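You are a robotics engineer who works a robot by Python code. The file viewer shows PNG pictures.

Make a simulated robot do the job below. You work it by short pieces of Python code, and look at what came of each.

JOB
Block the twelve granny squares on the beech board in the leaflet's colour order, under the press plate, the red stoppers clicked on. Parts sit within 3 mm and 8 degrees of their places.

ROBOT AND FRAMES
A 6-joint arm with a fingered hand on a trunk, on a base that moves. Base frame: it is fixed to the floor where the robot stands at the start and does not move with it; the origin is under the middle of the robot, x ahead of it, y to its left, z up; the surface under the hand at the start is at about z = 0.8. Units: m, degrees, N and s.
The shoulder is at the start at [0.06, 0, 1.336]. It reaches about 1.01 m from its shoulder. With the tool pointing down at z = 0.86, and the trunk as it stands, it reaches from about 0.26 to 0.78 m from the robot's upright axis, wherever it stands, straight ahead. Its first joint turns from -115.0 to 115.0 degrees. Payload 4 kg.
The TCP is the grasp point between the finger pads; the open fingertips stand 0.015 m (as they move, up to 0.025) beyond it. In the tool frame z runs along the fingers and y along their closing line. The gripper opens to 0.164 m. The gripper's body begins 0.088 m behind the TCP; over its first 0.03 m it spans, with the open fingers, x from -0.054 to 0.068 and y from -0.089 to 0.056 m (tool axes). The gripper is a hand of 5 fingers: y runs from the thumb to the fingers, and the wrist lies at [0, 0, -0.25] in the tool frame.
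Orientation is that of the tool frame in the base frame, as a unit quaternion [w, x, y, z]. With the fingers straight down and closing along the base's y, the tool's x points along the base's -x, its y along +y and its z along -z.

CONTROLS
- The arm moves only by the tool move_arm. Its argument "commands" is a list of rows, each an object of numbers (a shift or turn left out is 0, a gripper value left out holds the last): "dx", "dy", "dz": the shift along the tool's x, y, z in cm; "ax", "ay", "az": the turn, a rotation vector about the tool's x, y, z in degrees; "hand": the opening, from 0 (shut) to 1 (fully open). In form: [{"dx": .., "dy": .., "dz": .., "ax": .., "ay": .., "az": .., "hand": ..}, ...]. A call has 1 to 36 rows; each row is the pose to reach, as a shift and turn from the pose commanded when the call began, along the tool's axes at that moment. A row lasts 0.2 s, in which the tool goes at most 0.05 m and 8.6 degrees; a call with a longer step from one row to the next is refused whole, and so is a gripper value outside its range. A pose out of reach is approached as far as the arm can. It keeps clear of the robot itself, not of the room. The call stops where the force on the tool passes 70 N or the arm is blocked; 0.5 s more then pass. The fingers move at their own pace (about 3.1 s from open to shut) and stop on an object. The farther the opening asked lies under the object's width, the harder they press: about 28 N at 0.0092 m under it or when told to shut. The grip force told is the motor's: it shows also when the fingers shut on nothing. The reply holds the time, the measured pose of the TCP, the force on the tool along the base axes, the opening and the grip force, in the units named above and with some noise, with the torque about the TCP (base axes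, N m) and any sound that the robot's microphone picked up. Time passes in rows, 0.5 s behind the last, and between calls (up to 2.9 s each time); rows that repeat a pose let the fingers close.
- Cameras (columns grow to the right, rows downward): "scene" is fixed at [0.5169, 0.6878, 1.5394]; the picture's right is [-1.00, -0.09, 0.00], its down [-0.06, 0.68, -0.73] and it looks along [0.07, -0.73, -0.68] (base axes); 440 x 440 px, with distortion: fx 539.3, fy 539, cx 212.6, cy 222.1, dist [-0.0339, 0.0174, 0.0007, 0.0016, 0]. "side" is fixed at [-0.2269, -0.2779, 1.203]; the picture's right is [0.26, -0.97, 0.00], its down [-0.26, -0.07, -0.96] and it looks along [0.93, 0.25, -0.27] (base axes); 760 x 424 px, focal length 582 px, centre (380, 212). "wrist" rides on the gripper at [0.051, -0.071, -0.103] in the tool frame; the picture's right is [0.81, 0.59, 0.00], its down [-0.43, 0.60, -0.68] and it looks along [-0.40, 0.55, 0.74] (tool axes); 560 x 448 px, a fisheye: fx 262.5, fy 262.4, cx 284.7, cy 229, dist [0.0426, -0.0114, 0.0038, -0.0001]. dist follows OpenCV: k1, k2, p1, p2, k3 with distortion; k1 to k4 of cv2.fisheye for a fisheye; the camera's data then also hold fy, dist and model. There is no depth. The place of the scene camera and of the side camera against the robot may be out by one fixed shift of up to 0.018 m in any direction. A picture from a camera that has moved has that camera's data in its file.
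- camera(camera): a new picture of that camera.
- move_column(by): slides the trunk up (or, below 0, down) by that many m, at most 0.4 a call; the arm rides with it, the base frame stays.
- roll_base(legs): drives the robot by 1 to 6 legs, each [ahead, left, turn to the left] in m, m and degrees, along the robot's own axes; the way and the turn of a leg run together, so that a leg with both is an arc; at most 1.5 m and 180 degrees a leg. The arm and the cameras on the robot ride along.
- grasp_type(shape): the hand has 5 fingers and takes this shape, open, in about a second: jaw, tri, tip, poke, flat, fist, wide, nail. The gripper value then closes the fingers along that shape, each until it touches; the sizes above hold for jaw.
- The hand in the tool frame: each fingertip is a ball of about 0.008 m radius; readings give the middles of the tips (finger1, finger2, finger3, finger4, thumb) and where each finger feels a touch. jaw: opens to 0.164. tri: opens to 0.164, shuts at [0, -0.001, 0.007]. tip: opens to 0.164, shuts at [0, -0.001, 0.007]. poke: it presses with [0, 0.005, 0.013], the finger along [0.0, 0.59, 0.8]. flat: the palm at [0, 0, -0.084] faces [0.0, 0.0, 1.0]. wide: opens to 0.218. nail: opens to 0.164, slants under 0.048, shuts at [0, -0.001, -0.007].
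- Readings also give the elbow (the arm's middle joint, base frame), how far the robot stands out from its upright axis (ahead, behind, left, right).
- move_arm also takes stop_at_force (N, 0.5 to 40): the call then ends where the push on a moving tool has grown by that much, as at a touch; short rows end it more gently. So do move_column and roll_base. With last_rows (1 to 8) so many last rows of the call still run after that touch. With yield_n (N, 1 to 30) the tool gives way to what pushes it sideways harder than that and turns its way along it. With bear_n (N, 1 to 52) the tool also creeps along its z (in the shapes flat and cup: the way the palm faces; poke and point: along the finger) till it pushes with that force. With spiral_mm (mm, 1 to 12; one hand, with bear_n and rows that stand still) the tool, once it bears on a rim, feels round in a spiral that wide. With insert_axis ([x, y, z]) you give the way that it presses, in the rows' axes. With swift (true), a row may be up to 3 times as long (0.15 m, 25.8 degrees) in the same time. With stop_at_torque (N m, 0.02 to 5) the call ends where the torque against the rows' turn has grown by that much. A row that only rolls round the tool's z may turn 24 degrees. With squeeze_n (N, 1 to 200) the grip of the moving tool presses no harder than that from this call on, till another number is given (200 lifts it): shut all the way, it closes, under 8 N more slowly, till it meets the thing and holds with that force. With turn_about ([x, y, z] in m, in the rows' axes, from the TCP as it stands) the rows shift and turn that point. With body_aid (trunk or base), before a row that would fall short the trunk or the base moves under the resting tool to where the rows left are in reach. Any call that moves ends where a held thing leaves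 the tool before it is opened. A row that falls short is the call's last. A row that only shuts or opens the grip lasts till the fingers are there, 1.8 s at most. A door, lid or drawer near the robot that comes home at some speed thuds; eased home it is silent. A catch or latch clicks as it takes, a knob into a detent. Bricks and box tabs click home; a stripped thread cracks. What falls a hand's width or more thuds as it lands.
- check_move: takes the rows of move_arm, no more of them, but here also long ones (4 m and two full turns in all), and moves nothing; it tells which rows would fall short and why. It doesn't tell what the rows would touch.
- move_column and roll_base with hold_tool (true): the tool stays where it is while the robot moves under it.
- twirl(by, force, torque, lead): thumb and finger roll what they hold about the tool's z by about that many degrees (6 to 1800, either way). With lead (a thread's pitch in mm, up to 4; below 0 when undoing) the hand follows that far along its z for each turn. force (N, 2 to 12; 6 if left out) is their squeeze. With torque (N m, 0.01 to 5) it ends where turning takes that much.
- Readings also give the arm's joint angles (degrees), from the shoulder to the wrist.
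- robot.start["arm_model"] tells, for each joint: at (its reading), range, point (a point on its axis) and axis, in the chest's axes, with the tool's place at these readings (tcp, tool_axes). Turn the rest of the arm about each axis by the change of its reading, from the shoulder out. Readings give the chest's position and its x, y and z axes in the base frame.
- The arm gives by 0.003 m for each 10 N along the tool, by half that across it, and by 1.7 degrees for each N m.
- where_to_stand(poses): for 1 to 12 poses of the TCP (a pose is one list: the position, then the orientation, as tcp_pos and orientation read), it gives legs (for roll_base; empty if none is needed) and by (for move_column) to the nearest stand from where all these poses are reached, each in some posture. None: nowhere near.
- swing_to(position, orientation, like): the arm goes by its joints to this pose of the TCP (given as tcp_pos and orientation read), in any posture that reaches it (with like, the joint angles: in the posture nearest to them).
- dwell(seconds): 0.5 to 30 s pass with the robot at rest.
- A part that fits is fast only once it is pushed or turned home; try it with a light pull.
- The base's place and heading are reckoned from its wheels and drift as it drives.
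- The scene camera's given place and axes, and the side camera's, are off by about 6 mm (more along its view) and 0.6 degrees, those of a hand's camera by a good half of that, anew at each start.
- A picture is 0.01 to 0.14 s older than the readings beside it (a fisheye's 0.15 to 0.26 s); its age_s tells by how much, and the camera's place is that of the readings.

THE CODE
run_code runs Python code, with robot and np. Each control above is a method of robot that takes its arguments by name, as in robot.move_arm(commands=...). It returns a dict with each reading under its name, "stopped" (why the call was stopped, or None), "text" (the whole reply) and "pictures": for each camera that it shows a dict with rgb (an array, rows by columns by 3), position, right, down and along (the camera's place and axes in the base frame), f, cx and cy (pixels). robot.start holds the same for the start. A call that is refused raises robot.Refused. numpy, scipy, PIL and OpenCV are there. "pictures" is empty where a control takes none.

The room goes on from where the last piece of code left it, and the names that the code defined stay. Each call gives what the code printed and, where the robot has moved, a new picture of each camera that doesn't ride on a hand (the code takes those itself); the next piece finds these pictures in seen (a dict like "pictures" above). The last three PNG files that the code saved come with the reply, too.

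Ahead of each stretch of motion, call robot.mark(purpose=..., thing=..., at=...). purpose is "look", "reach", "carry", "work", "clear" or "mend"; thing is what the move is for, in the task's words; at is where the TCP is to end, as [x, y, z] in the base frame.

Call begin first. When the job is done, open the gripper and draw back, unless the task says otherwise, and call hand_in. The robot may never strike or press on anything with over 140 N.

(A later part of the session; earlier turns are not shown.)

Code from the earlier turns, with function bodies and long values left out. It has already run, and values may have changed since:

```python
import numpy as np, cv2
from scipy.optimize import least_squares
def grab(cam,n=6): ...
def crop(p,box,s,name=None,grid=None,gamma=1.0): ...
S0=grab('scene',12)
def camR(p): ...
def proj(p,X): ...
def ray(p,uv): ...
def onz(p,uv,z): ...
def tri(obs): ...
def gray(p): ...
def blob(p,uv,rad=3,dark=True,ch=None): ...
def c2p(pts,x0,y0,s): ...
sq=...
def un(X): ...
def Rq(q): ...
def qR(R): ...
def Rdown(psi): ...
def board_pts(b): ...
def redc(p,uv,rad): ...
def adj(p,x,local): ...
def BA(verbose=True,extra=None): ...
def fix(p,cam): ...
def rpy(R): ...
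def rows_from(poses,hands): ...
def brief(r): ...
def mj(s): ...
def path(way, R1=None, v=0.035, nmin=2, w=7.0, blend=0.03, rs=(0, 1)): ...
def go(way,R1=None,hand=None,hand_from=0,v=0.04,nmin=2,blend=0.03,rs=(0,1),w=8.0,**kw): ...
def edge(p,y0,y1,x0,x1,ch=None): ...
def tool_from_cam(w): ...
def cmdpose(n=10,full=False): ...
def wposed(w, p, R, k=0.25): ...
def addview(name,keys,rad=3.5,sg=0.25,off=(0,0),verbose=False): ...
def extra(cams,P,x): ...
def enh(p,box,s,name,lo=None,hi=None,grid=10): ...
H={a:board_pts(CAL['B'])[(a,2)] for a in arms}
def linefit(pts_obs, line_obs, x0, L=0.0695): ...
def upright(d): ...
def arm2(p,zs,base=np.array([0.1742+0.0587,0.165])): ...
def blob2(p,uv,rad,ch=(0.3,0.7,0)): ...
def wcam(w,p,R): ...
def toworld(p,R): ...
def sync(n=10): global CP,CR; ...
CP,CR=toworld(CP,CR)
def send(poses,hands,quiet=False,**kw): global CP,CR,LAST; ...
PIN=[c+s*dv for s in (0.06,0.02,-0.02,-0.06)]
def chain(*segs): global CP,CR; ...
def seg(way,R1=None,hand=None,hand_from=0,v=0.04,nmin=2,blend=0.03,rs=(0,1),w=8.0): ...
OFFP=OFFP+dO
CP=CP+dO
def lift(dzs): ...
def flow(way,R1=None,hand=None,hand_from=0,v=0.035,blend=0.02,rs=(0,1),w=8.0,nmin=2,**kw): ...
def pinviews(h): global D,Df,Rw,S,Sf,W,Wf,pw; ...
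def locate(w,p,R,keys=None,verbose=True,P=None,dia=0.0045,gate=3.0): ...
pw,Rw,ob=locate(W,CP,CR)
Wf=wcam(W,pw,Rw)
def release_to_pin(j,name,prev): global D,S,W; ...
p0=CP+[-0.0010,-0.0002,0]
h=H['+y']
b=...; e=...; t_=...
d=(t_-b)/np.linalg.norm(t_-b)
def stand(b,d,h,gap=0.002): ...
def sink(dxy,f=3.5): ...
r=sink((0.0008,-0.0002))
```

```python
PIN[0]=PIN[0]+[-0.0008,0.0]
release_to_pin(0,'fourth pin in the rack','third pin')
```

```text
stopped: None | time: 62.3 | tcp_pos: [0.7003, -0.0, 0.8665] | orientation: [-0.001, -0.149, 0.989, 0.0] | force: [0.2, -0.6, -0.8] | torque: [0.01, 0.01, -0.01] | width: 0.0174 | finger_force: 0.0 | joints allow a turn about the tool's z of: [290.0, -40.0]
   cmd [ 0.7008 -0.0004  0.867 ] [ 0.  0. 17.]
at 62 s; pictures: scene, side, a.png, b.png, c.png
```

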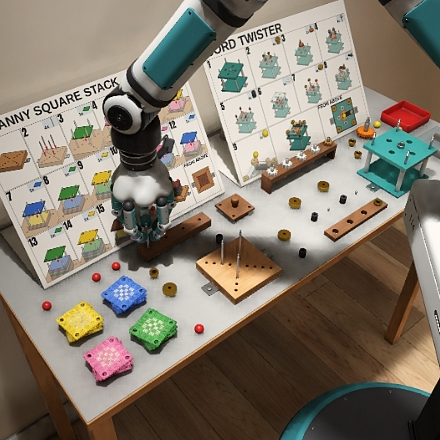

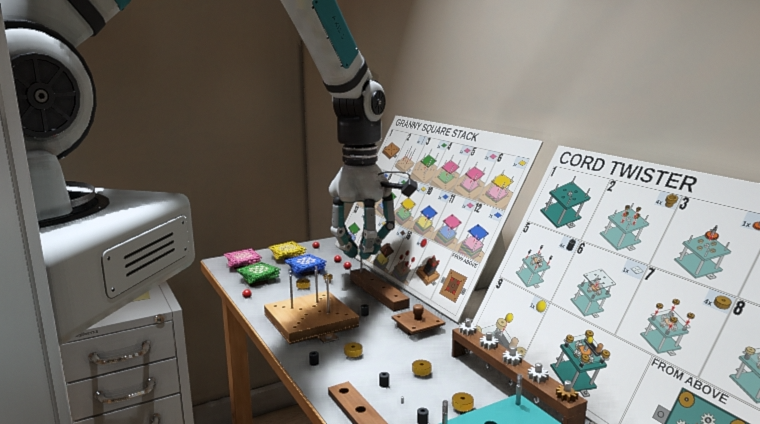

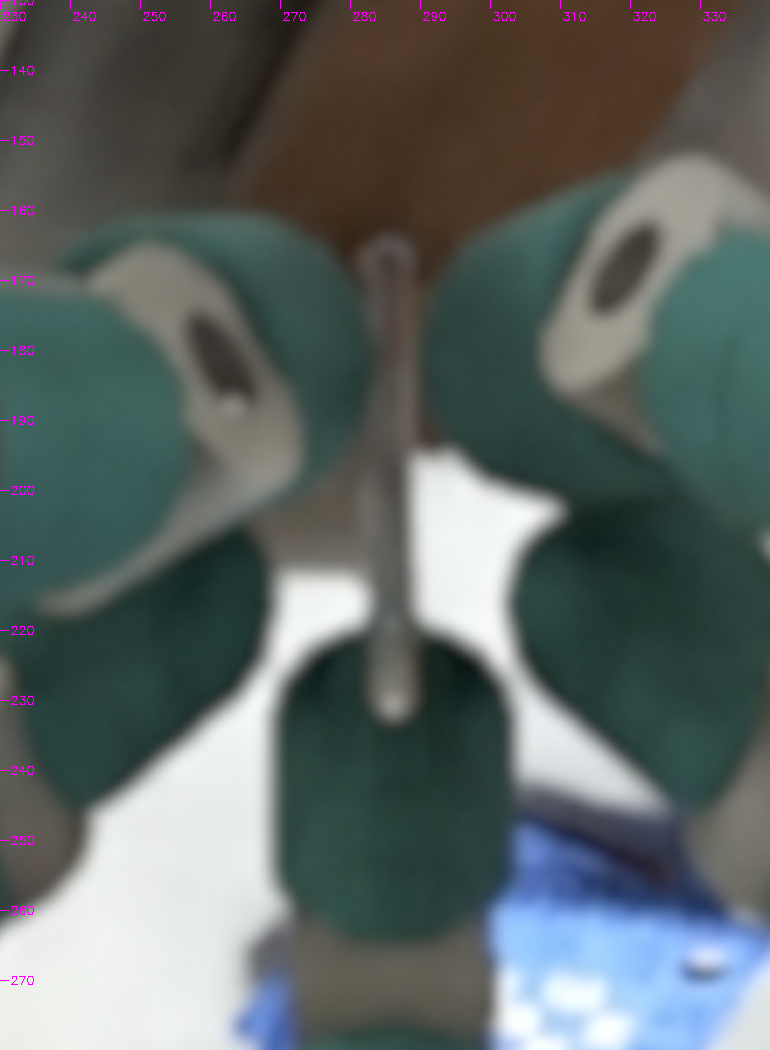

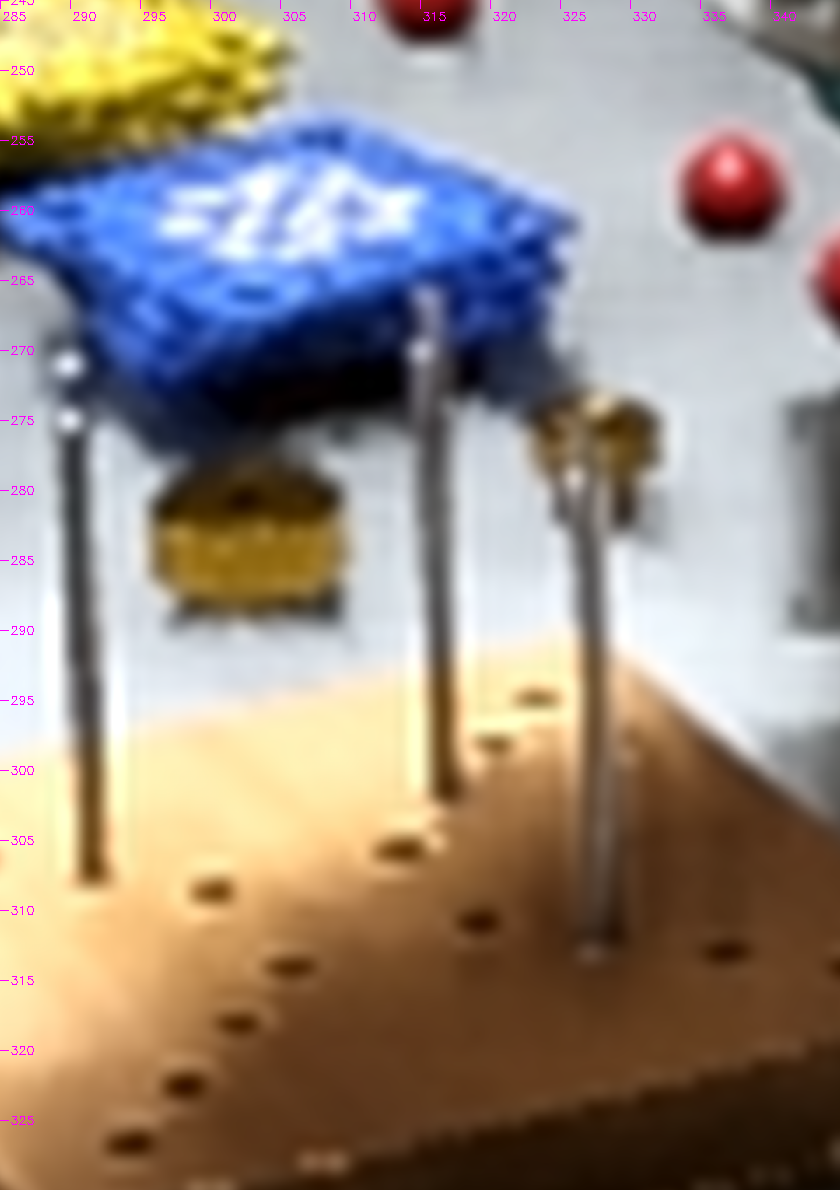

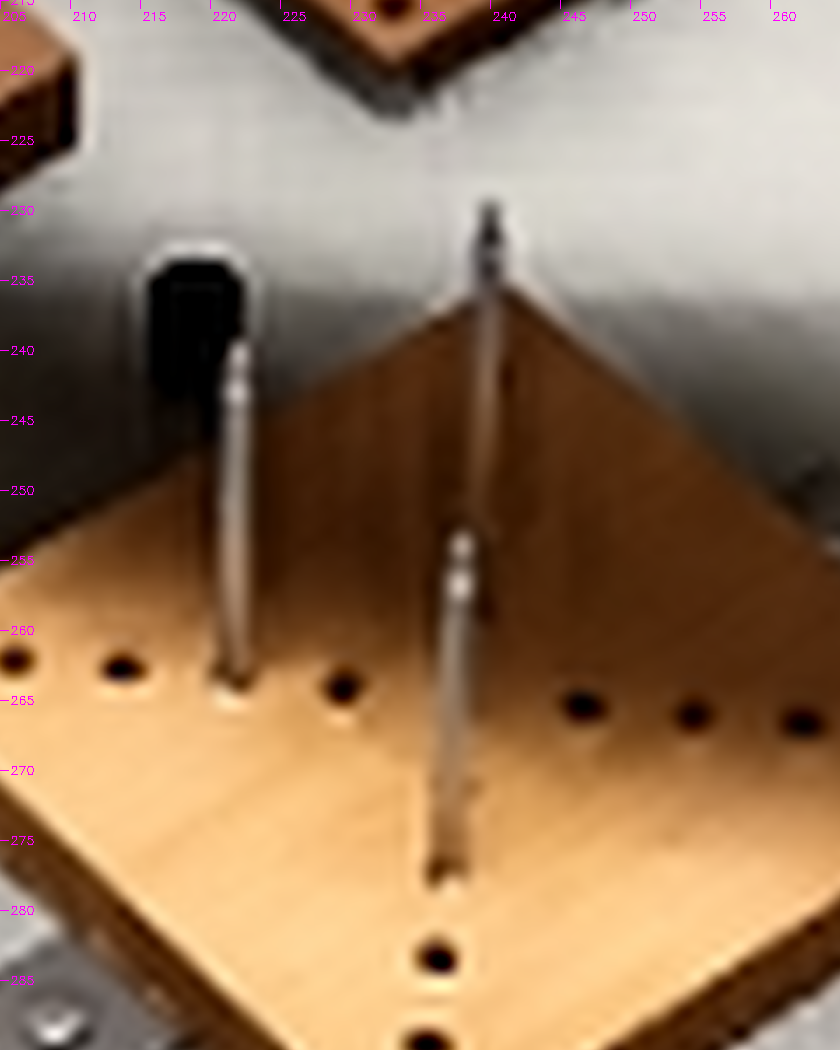

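```python
r=send([(CP,CR)],[0.0],squeeze_n=8); print(r['fingertips'])
assert r['finger_force']>5
h=H['-x']
robot.mark(purpose='carry',thing='fourth pin to the beech board',at=[float(h[0]),float(h[1]),0.867])
r=flow([[*CP[:2],0.915],[0.61,0.018,0.955],[*h[:2],0.955],[*h[:2],0.889]],v=0.03,blend=0.025)
print(r['fingertips'],r['joint angles'])
pinviews(h)
```

```text
stopped: None | time: 63.4 | tcp_pos: [0.7003, -0.0001, 0.8665] | orientation: [-0.001, -0.149, 0.989, 0.0] | force: [0.1, 0.0, 1.4] | mean force: [-0.01, 0.02, -0.11] | torque: [0.06, -0.01, 0.0] | width: 0.0 | finger_force: 8.5 | touch: [[0.0007, -0.001, 0.0111], [0.0021, 0.002, 0.0107], [-0.0013, 0.0004, 0.009], [-0.0019, -0.0008, 0.0099], [-0.0001, -0.0017, 0.0093]] | joints allow a turn about the tool's z of: [290.0, -40.0]
   cmd [ 0.7008 -0.0004  0.867 ] [ 0.  0. 17.]
[[0.0072, -0.002, 0.0108], [0.0034, 0.005, 0.0111], [-0.0037, 0.0058, 0.0087], [-0.0081, -0.0039, 0.0088], [-0.0004, -0.0075, 0.0074]]
stopped: None | time: 67.1 | tcp_pos: [0.502, 0.0323, 0.8885] | orientation: [-0.001, -0.149, 0.989, 0.0] | force: [-0.2, 0.4, 0.3] | torque: [-0.03, 0.05, 0.0] | width: 0.0 | finger_force: 8.1 | touch: [[0.0014, -0.0004, 0.0088], [0.0005, 0.0034, 0.0102], [-0.0022, 0.0043, 0.0087], [-0.0037, -0.0006, 0.0088], [-0.0004, -0.002, 0.008]] | joints allow a turn about the tool's z of: [300.0, -40.0]
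   cmd [0.5027 0.0317 0.889 ] [ 0.  0. 17.]
[[0.0063, -0.0013, 0.0101], [0.0019, 0.0067, 0.0101], [-0.0044, 0.0076, 0.0086], [-0.0097, -0.0026, 0.0089], [0.0006, -0.0068, 0.0076]] [22.7, 17.4, 0.0, 138.0, -0.2, 24.7, -129.7]
locate n 7 dp mm [-0.8308  0.0046 -0.1143] rot [ 0.0119 -0.028   0.1452] rms px 0.24707077489214954
c.png hole [254.5193 266.1197] 40 up [255.747  250.6968]
b.png hole [302.0159 318.1558] 40 up [300.8468 293.1013]
wrist hole [285.6238 153.3465]
at 67 s; pictures: scene, side, c.png, b.png, a.png
```

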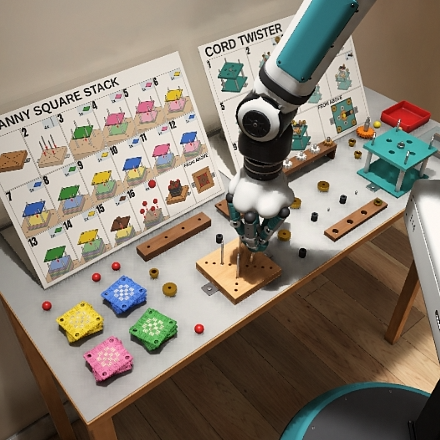

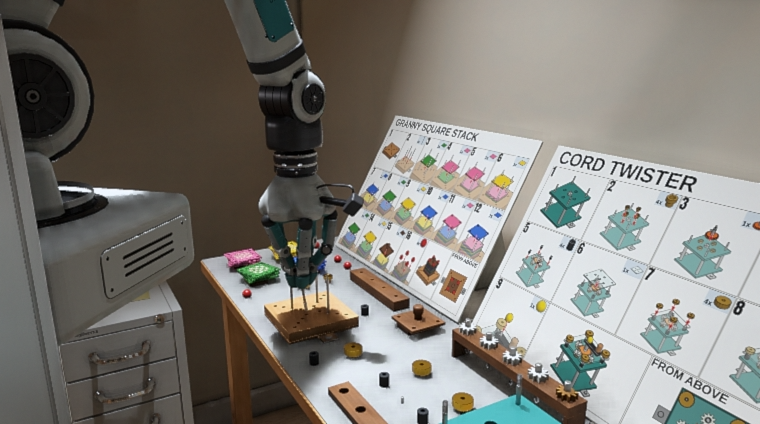

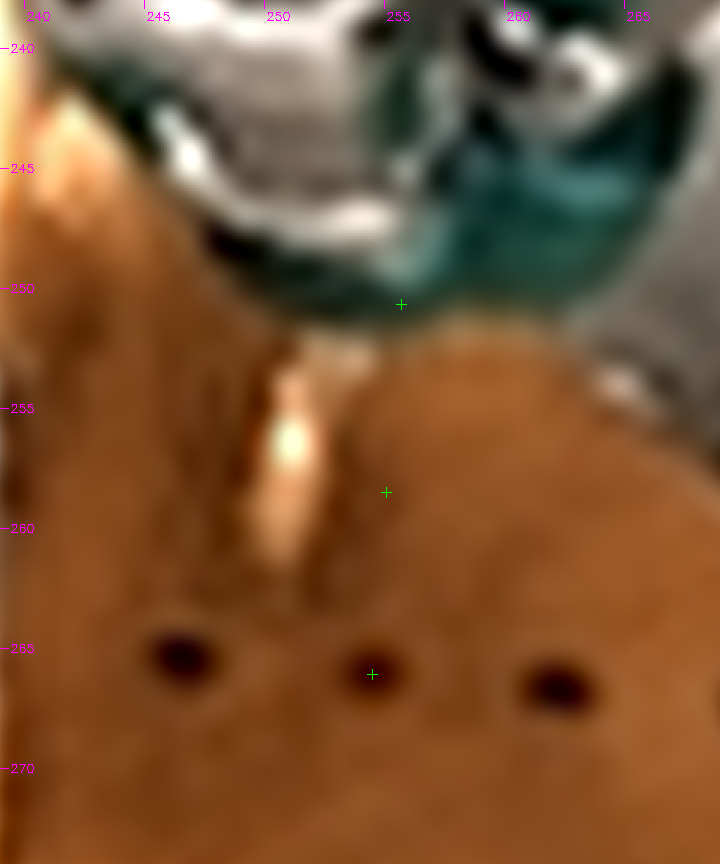

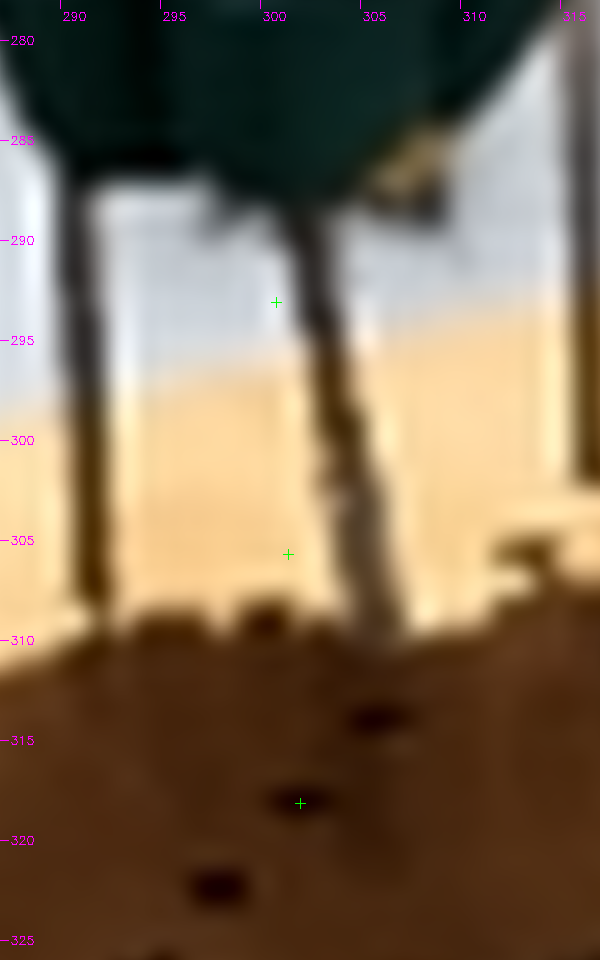

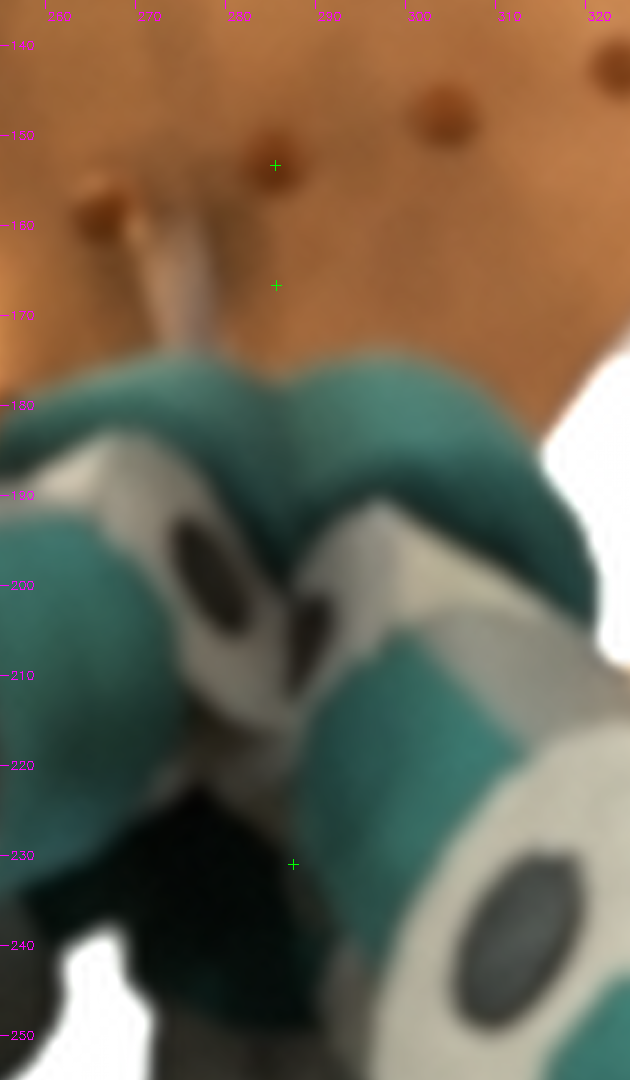

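```python
def linefit2(pts_obs,line_obs,x0,g,L=0.073):
    def ends(x): d=np.array([x[3],x[4],1]); d/=np.linalg.norm(d); return x[:3],x[:3]+L*d
    def f(x):
        b,t=ends(x); res=[]
        for p,which,uv,sg in pts_obs: res+=list((proj(p,b if which=='b' else t)[0]-uv)/sg)
        for p,uv,sg in line_obs:
            q=proj(p,[b,t]); d=q[1]-q[0]; n=np.array([-d[1],d[0]])/np.linalg.norm(d); res.append((np.array(uv)-q[0])@n/sg)
        s_=(g[2]-b[2])/(t[2]-b[2]); res+=list((b+s_*(t-b)-g)[:2]/0.0007)
        return np.array(res)
    s=least_squares(f,x0,x_scale=[.001,.001,.001,.02,.02]); return ends(s.x),np.round(s.fun,1)
g=pw+Rw@np.array([-0.001,0.001,0.009])
(b,t_),e=linefit2([(Sf,'b',(250.6,260.7),0.4),(Df,'b',(306.0,309.8),np.array([0.3,0.8])),(Wf,'b',(273.6,160.5),1.0)],
 [(Sf,(252.3,253.5),0.4),(Df,(302.6,291),0.2),(Df,(303.9,298.5),0.15),(Df,(305.2,305.5),0.15),(Wf,(276.2,172),0.7)],np.array([*h[:2],0.83,0.0,0]),g)
d=(t_-b)/np.linalg.norm(t_-b); print(b,t_,d,np.degrees(np.arccos(d[2])),e)
print('tool frame',Rw.T@(b-pw),Rw.T@(t_-pw))
assert np.degrees(np.arccos(d[2]))<13
r=stand(b,d,h+[0.0006,-0.0003,0]); print(r['fingertips'])
pinviews(h)
```

```text
[0.5108 0.0282 0.8303] [0.4998 0.0334 0.9022] [-0.1502  0.0709  0.9861] 9.561349595040088 [-0.6 -0.8 -0.2 -0.4 -0.8 -1.1 -0.6  0.9  0.3  0.1  0.   1.  -1.6]
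tool frame [-0.0075 -0.0059  0.0586] [ 0.0014  0.0022 -0.0134]
stopped: None | time: 68.8 | tcp_pos: [0.5029, 0.0302, 0.8811] | orientation: [-0.071, -0.149, 0.985, 0.046] | force: [0.3, -0.4, 0.0] | torque: [-0.01, -0.01, -0.01] | width: 0.0 | finger_force: 7.9 | touch: [None, [0.0007, 0.003, 0.01], [-0.0015, 0.0043, 0.0088], [-0.0026, 0.0002, 0.0084], [-0.0006, -0.0029, 0.0075]] | joints allow a turn about the tool's z of: [300.0, -40.0]
   cmd [0.5032 0.0306 0.881 ] [ 6.4659  7.0586 17.3992]
[[0.0064, -0.0019, 0.0104], [0.0031, 0.0059, 0.0096], [-0.0044, 0.0076, 0.0086], [-0.0082, -0.0011, 0.0091], [-0.0001, -0.0069, 0.0082]]
locate n 5 dp mm [-1.1516  0.1012  0.135 ] rot [ 0.0064 -0.0299 -0.0686] rms px 0.2276154861002302
c.png hole [254.5193 266.1197] 40 up [255.747  250.6968]
b.png hole [302.0159 318.1558] 40 up [300.8468 293.1013]
wrist hole [271.7814 158.5207]
at 69 s; pictures: scene, side, c.png, b.png, a.png
```

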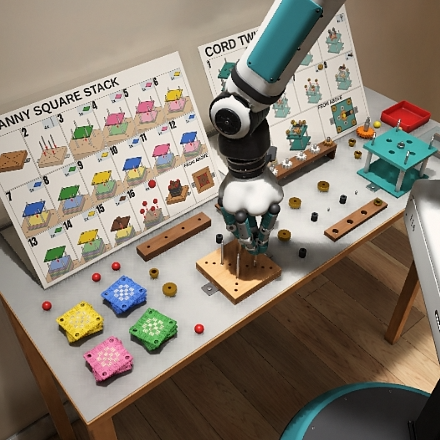

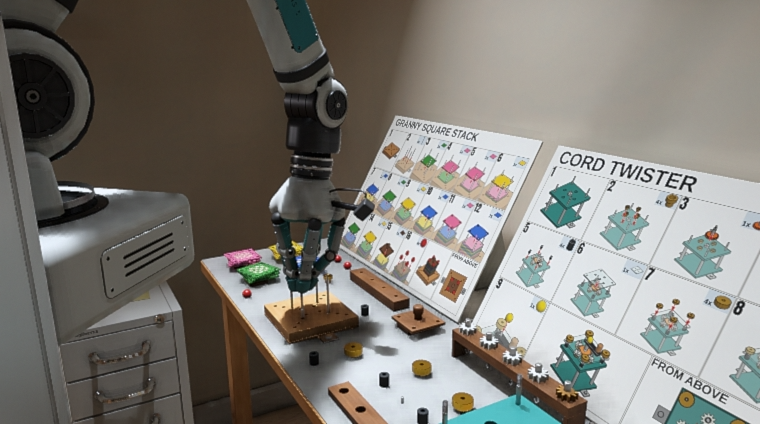

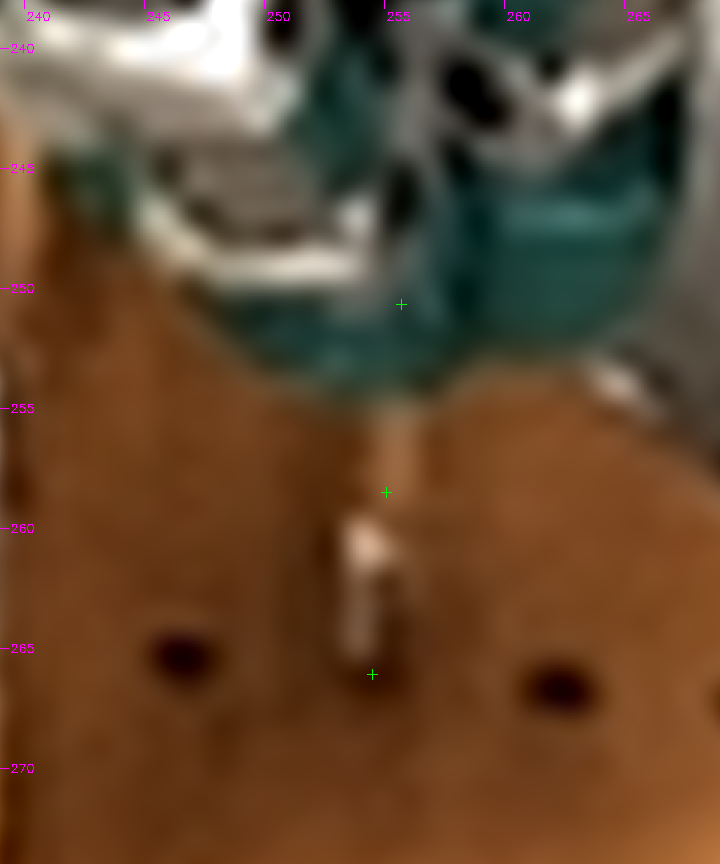

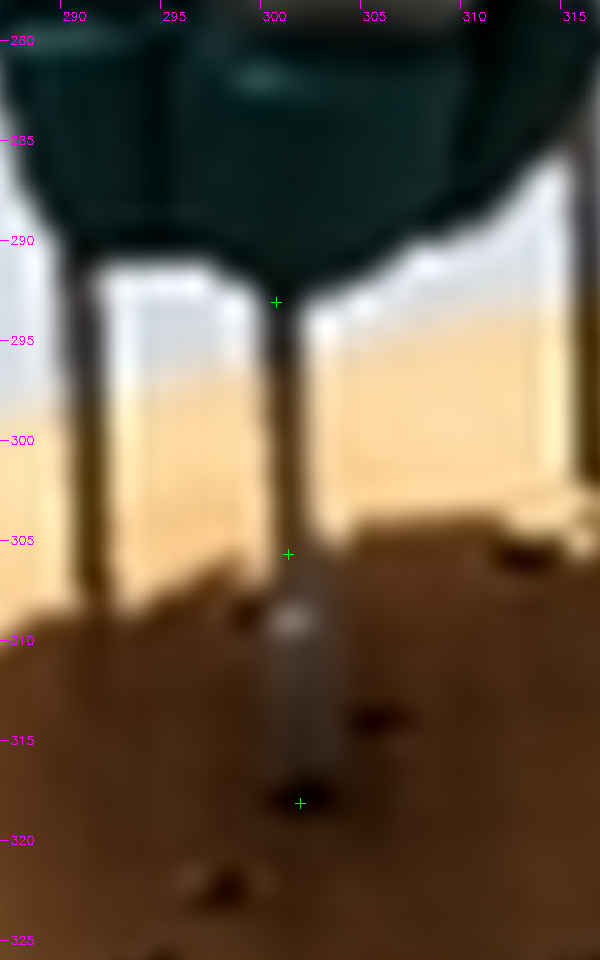

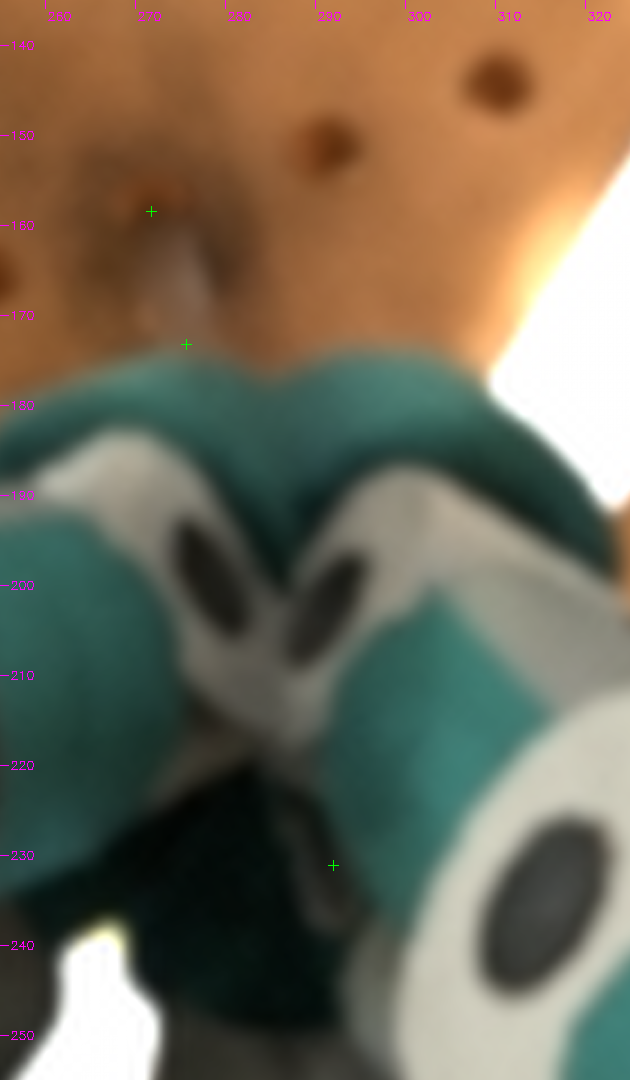

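```python
robot.mark(purpose='work',thing='press the fourth pin into the beech board',at=[float(CP[0]),float(CP[1]),float(CP[2]-0.016)])
r=sink((0.0,0.0001))
pinviews(h)
```

```text
stopped: stopped in row 5: the force on the tool changed by as much as was asked; the commanded pose now lies on the row's line, as far along as the tool got | time: 70.3 | tcp_pos: [0.5033, 0.0328, 0.8794] | orientation: [-0.071, -0.149, 0.985, 0.046] | force: [0.3, -0.4, 1.2] | torque: [0.0, 0.0, 0.01] | width: 0.0 | finger_force: 8.0 | touch: [None, [0.0013, 0.0025, 0.0105], [-0.0019, 0.0034, 0.0089], [-0.0044, -0.0008, 0.0087], [-0.0006, -0.0031, 0.008]] | joints allow a turn about the tool's z of: [300.0, -40.0] | stopped in row 5: the force on the tool changed by as much as was asked; the commanded pose now lies on the row's line, as far along as the tool got
   cmd [0.5033 0.0305 0.8787] [ 6.4899  7.1591 17.4178]
went [ 0.     -0.0002 -0.0023]
locate n 6 dp mm [-1.0068  0.6447 -0.0921] rot [ 0.0079 -0.0195  0.052 ] rms px 0.20277857486286274
c.png hole [254.5193 266.1197] 40 up [255.747  250.6968]
b.png hole [302.0159 318.1558] 40 up [300.8468 293.1013]
wrist hole [272.051  159.6964]
at 70 s; pictures: scene, side, c.png, b.png, a.png
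```

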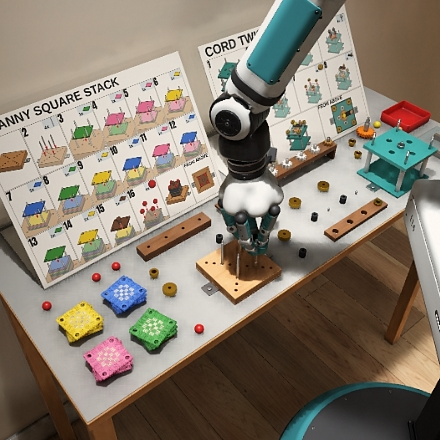

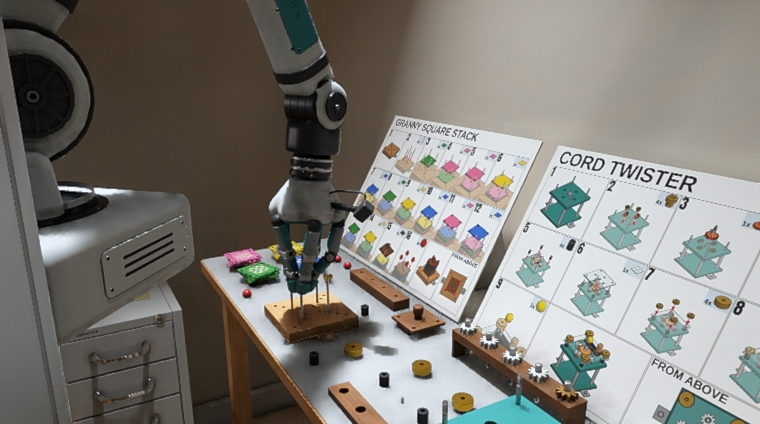

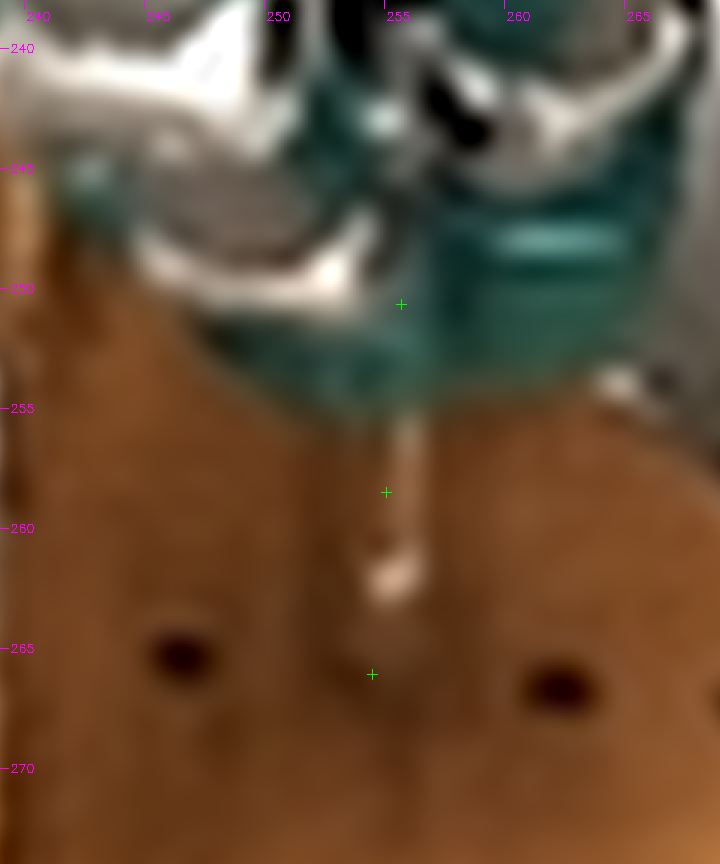

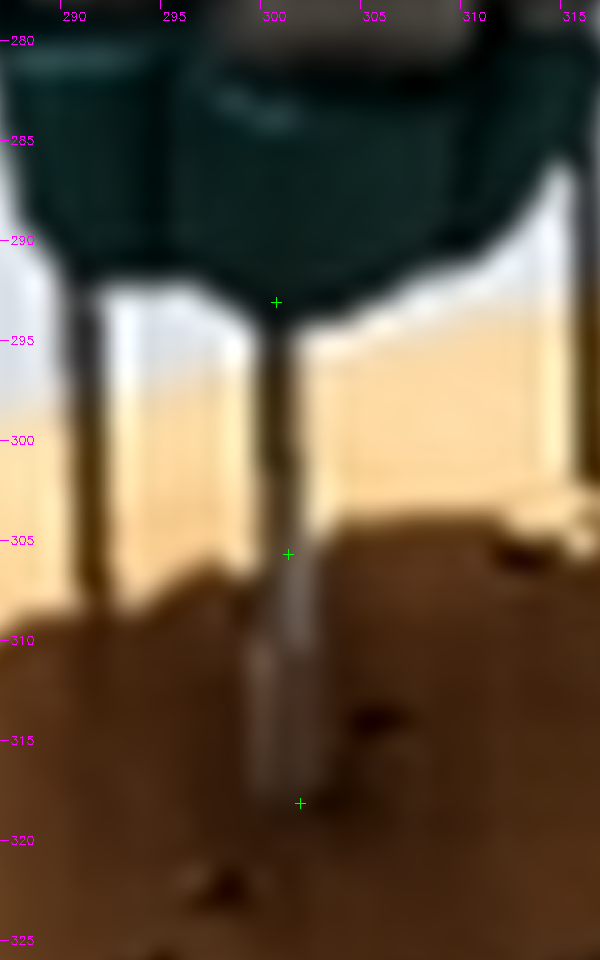

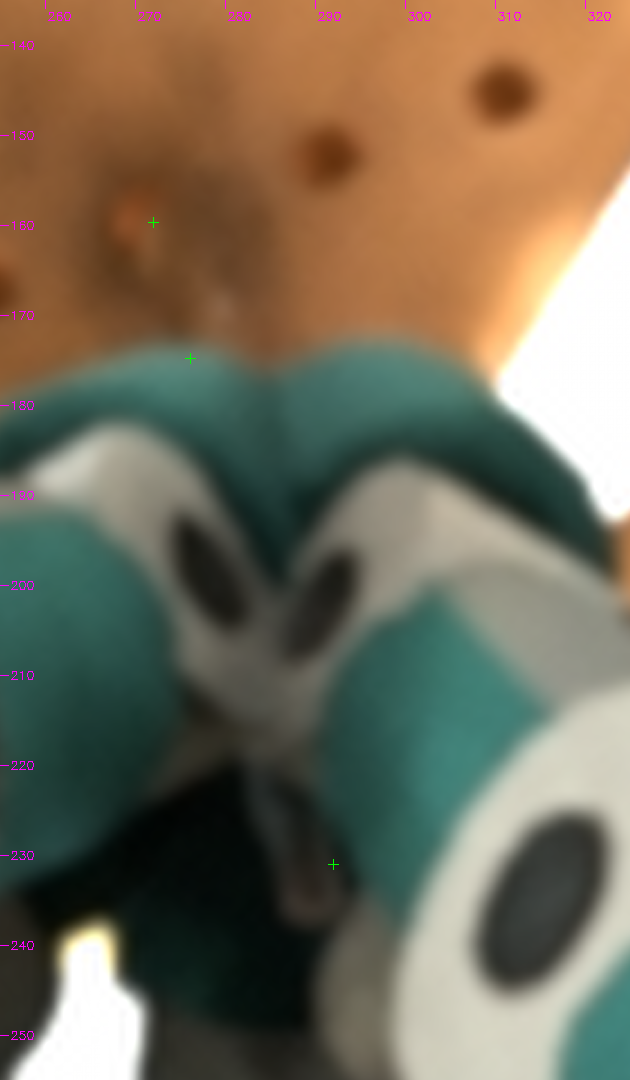

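```python
p0=CP+[0.0010,-0.0005,0]
ps=[(CP+[0.0003,-0.0001,0.0012],CR),(p0+[0,0,0.0015],CR),(p0+[0,0,0.001],CR)]+[(p0+[0,0,-dz],CR) for dz in (0,0.001,0.0025,0.004,0.006,0.008,0.010,0.012,0.014,0.016,0.018)]
r=send(ps,[None]*len(ps),stop_at_force=3.5); print(CP-p0)
pinviews(h)
```

```text
stopped: stopped in row 14: the force on the tool changed by as much as was asked; the commanded pose now lies on the row's line, as far along as the tool got | time: 73.6 | tcp_pos: [0.5039, 0.03, 0.8654] | orientation: [-0.071, -0.149, 0.985, 0.046] | force: [0.5, -0.2, 0.8] | torque: [0.01, 0.0, 0.02] | width: 0.0 | finger_force: 7.7 | touch: [None, [0.0003, 0.0025, 0.0101], [-0.0022, 0.0033, 0.0083], [-0.0035, -0.0013, 0.0103], [-0.0002, -0.0035, 0.0086]] | joints allow a turn about the tool's z of: [300.0, -40.0] | stopped in row 14: the force on the tool changed by as much as was asked; the commanded pose now lies on the row's line, as far along as the tool got
   cmd [0.5044 0.03   0.8644] [ 6.5161  7.1434 17.3852]
[ 0.0001 -0.     -0.0143]
locate n 7 dp mm [-0.7287  0.5454  0.0784] rot [ 0.0076 -0.0158  0.0453] rms px 0.12393551557724641
c.png hole [254.5193 266.1197] 40 up [255.747  250.6968]
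b.png hole [302.0159 318.1558] 40 up [300.8468 293.1013]
wrist hole [277.178  169.9772]
at 74 s; pictures: scene, side, c.png, b.png, a.png
```

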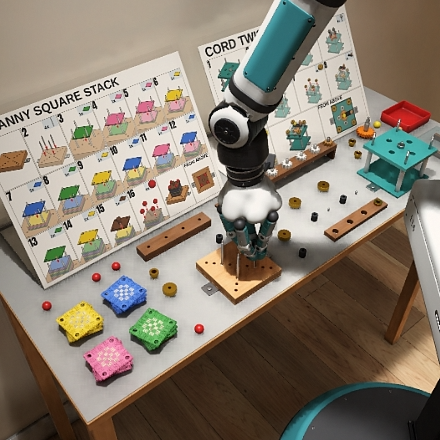

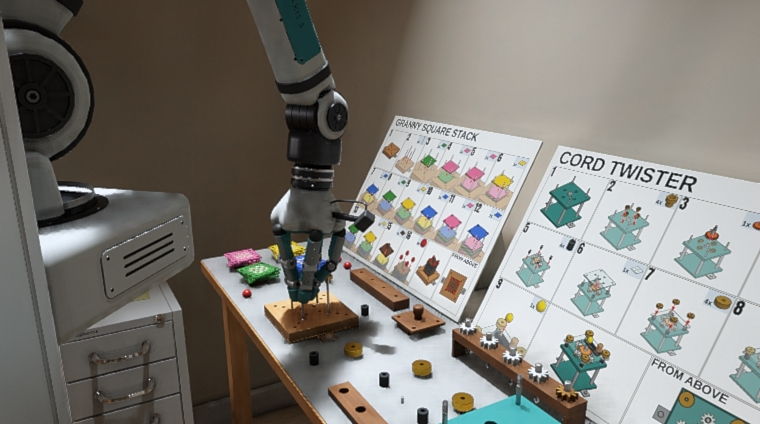

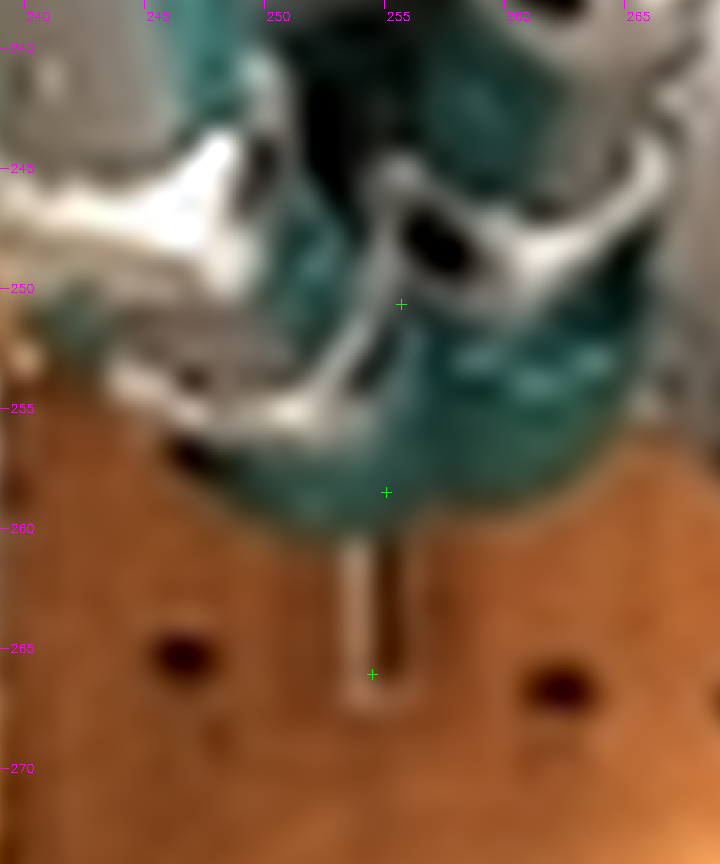

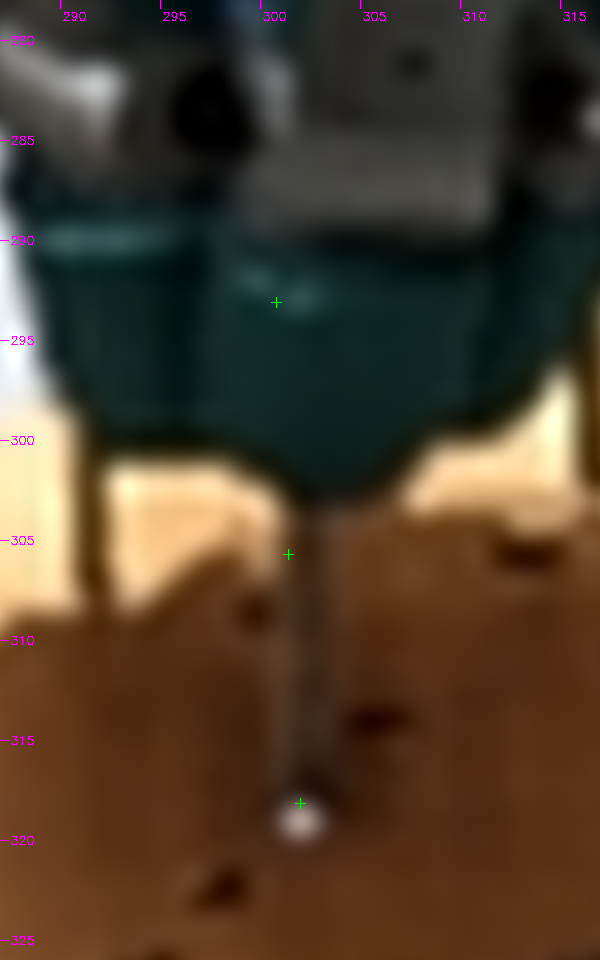

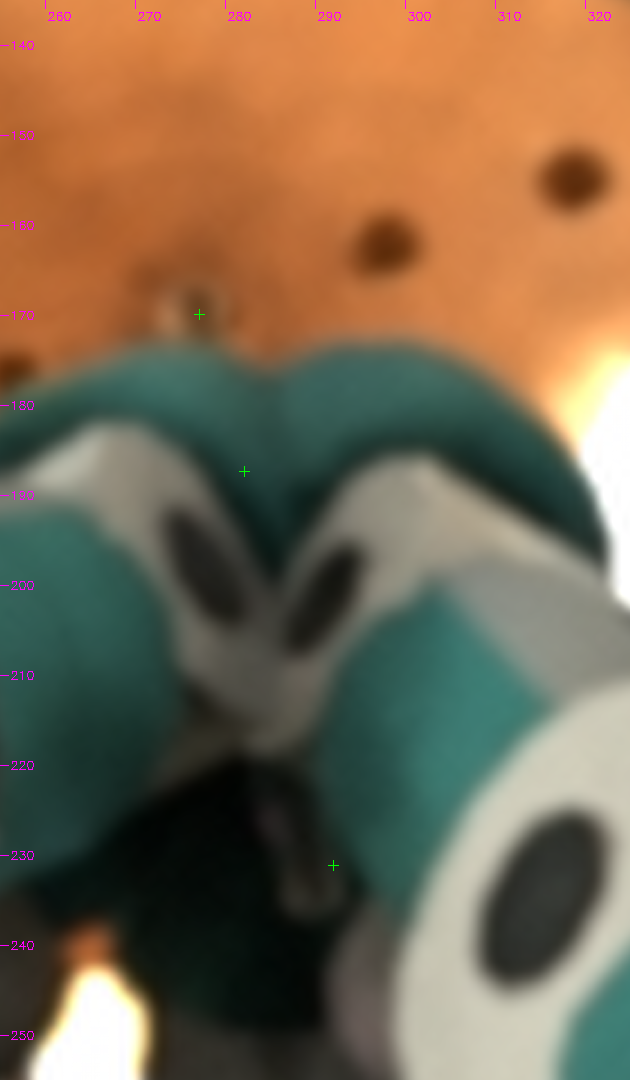

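```python
dO=np.array([-0.0005,0.0004,0]); OFFP=OFFP+dO; CP=CP+dO
Sx=fix(S0,'scene')
for k,v in sq.items():
    P=onz(Sx,c2p(v,45,265,10),0.8235); print(k,P.mean(0),np.linalg.norm(P-np.roll(P,1,0),axis=1),np.degrees(np.arctan2(*(P[0]-P[2])[[1,0]])),np.degrees(np.arctan2(*(P[1]-P[3])[[1,0]])))
robot.mark(purpose='clear',thing='fourth pin',at=[float(CP[0]),float(CP[1]),0.925])
r=send([(CP,CR)],[0.10],quiet=True)
r=go([[*CP[:2],0.925]],Rdown(18),v=0.025,rs=(0.4,1.0),quiet=True)
robot.mark(purpose='reach',thing='first green granny square',at=[0.662,0.18,0.833])
r=robot.grasp_type(shape='tri'); LAST=r; print(r['text'])
r=go([[0.662,0.18,0.925],[0.662,0.18,0.875]],Rdown(20),hand=0.48,v=0.035,blend=0.04,squeeze_n=8)
print(r['fingertips'])
W=grab('wrist',6); S=grab('scene',3); D=grab('side',3)
crop(W,(100,0,480,330),3.6,'a.png',20)
crop(D,(190,150,345,335),7,'b.png',10)
crop(S,(70,200,280,390),6,'c.png',10)
```

```text
B [0.7241 0.1141 0.8235] [0.0423 0.0424 0.0425 0.0413] 13.179657883909695 102.48068454173392
Y [0.7841 0.1768 0.8235] [0.0421 0.0421 0.0425 0.042 ] 6.975227864760202 96.58049166941716
G [0.6624 0.1798 0.8235] [0.0425 0.0419 0.043  0.0407] 20.328168256599348 108.38605956785501
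P [0.7221 0.2418 0.8235] [0.0417 0.0424 0.0425 0.0421] 2.4843584709641617 92.70518858364751
time: 77.4
tcp_pos: [0.5047, 0.0305, 0.925]
orientation: [-0.002, -0.158, 0.987, 0.0]
force: [0.1, 0.0, 0.3]
torque: [0.01, 0.0, 0.0]
width: 0.157
finger_force: 0.1
shape: tri
fingertips: [[0.1036, -0.0339, -0.0026], [0.0517, 0.071, 0.0082], [-0.0521, 0.0718, 0.0076], [-0.1051, -0.0343, -0.0035], [0.0008, -0.0886, 0.0063]]
joint angles: [22.6, 11.6, 0.0, 137.6, -0.1, 30.9, -130.7]
elbow: [0.2815, 0.1247, 1.5036]
trunk travel left (down, up): [-0.694, 0.296]
robot x, y, heading: [0.1223, 0.1676, 0.1]
stands out: [0.505, 0.343, 0.32, 0.308]
chest position: [0.1236, 0.1654, 1.1653]
chest axes: [[1.0, -0.0011, -0.0008], [0.0011, 1.0, -0.0004], [0.0008, 0.0004, 1.0]]
stopped: None | time: 80.1 | tcp_pos: [0.661, 0.18, 0.8756] | orientation: [-0.001, -0.174, 0.985, 0.0] | force: [0.4, -0.3, 0.6] | torque: [0.02, 0.01, -0.01] | width: 0.0788 | finger_force: 0.1 | joints allow a turn about the tool's z of: [280.0, -60.0]
   cmd [0.662 0.18  0.875] [ 0.  0. 20.]
[[0.1107, -0.0357, -0.0088], [0.0283, 0.0379, 0.0062], [-0.0266, 0.0382, 0.0058], [-0.1119, -0.0371, -0.0103], [0.0, -0.0462, 0.0066]]
at 80 s; pictures: scene, side, a.png, b.png, c.png
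```

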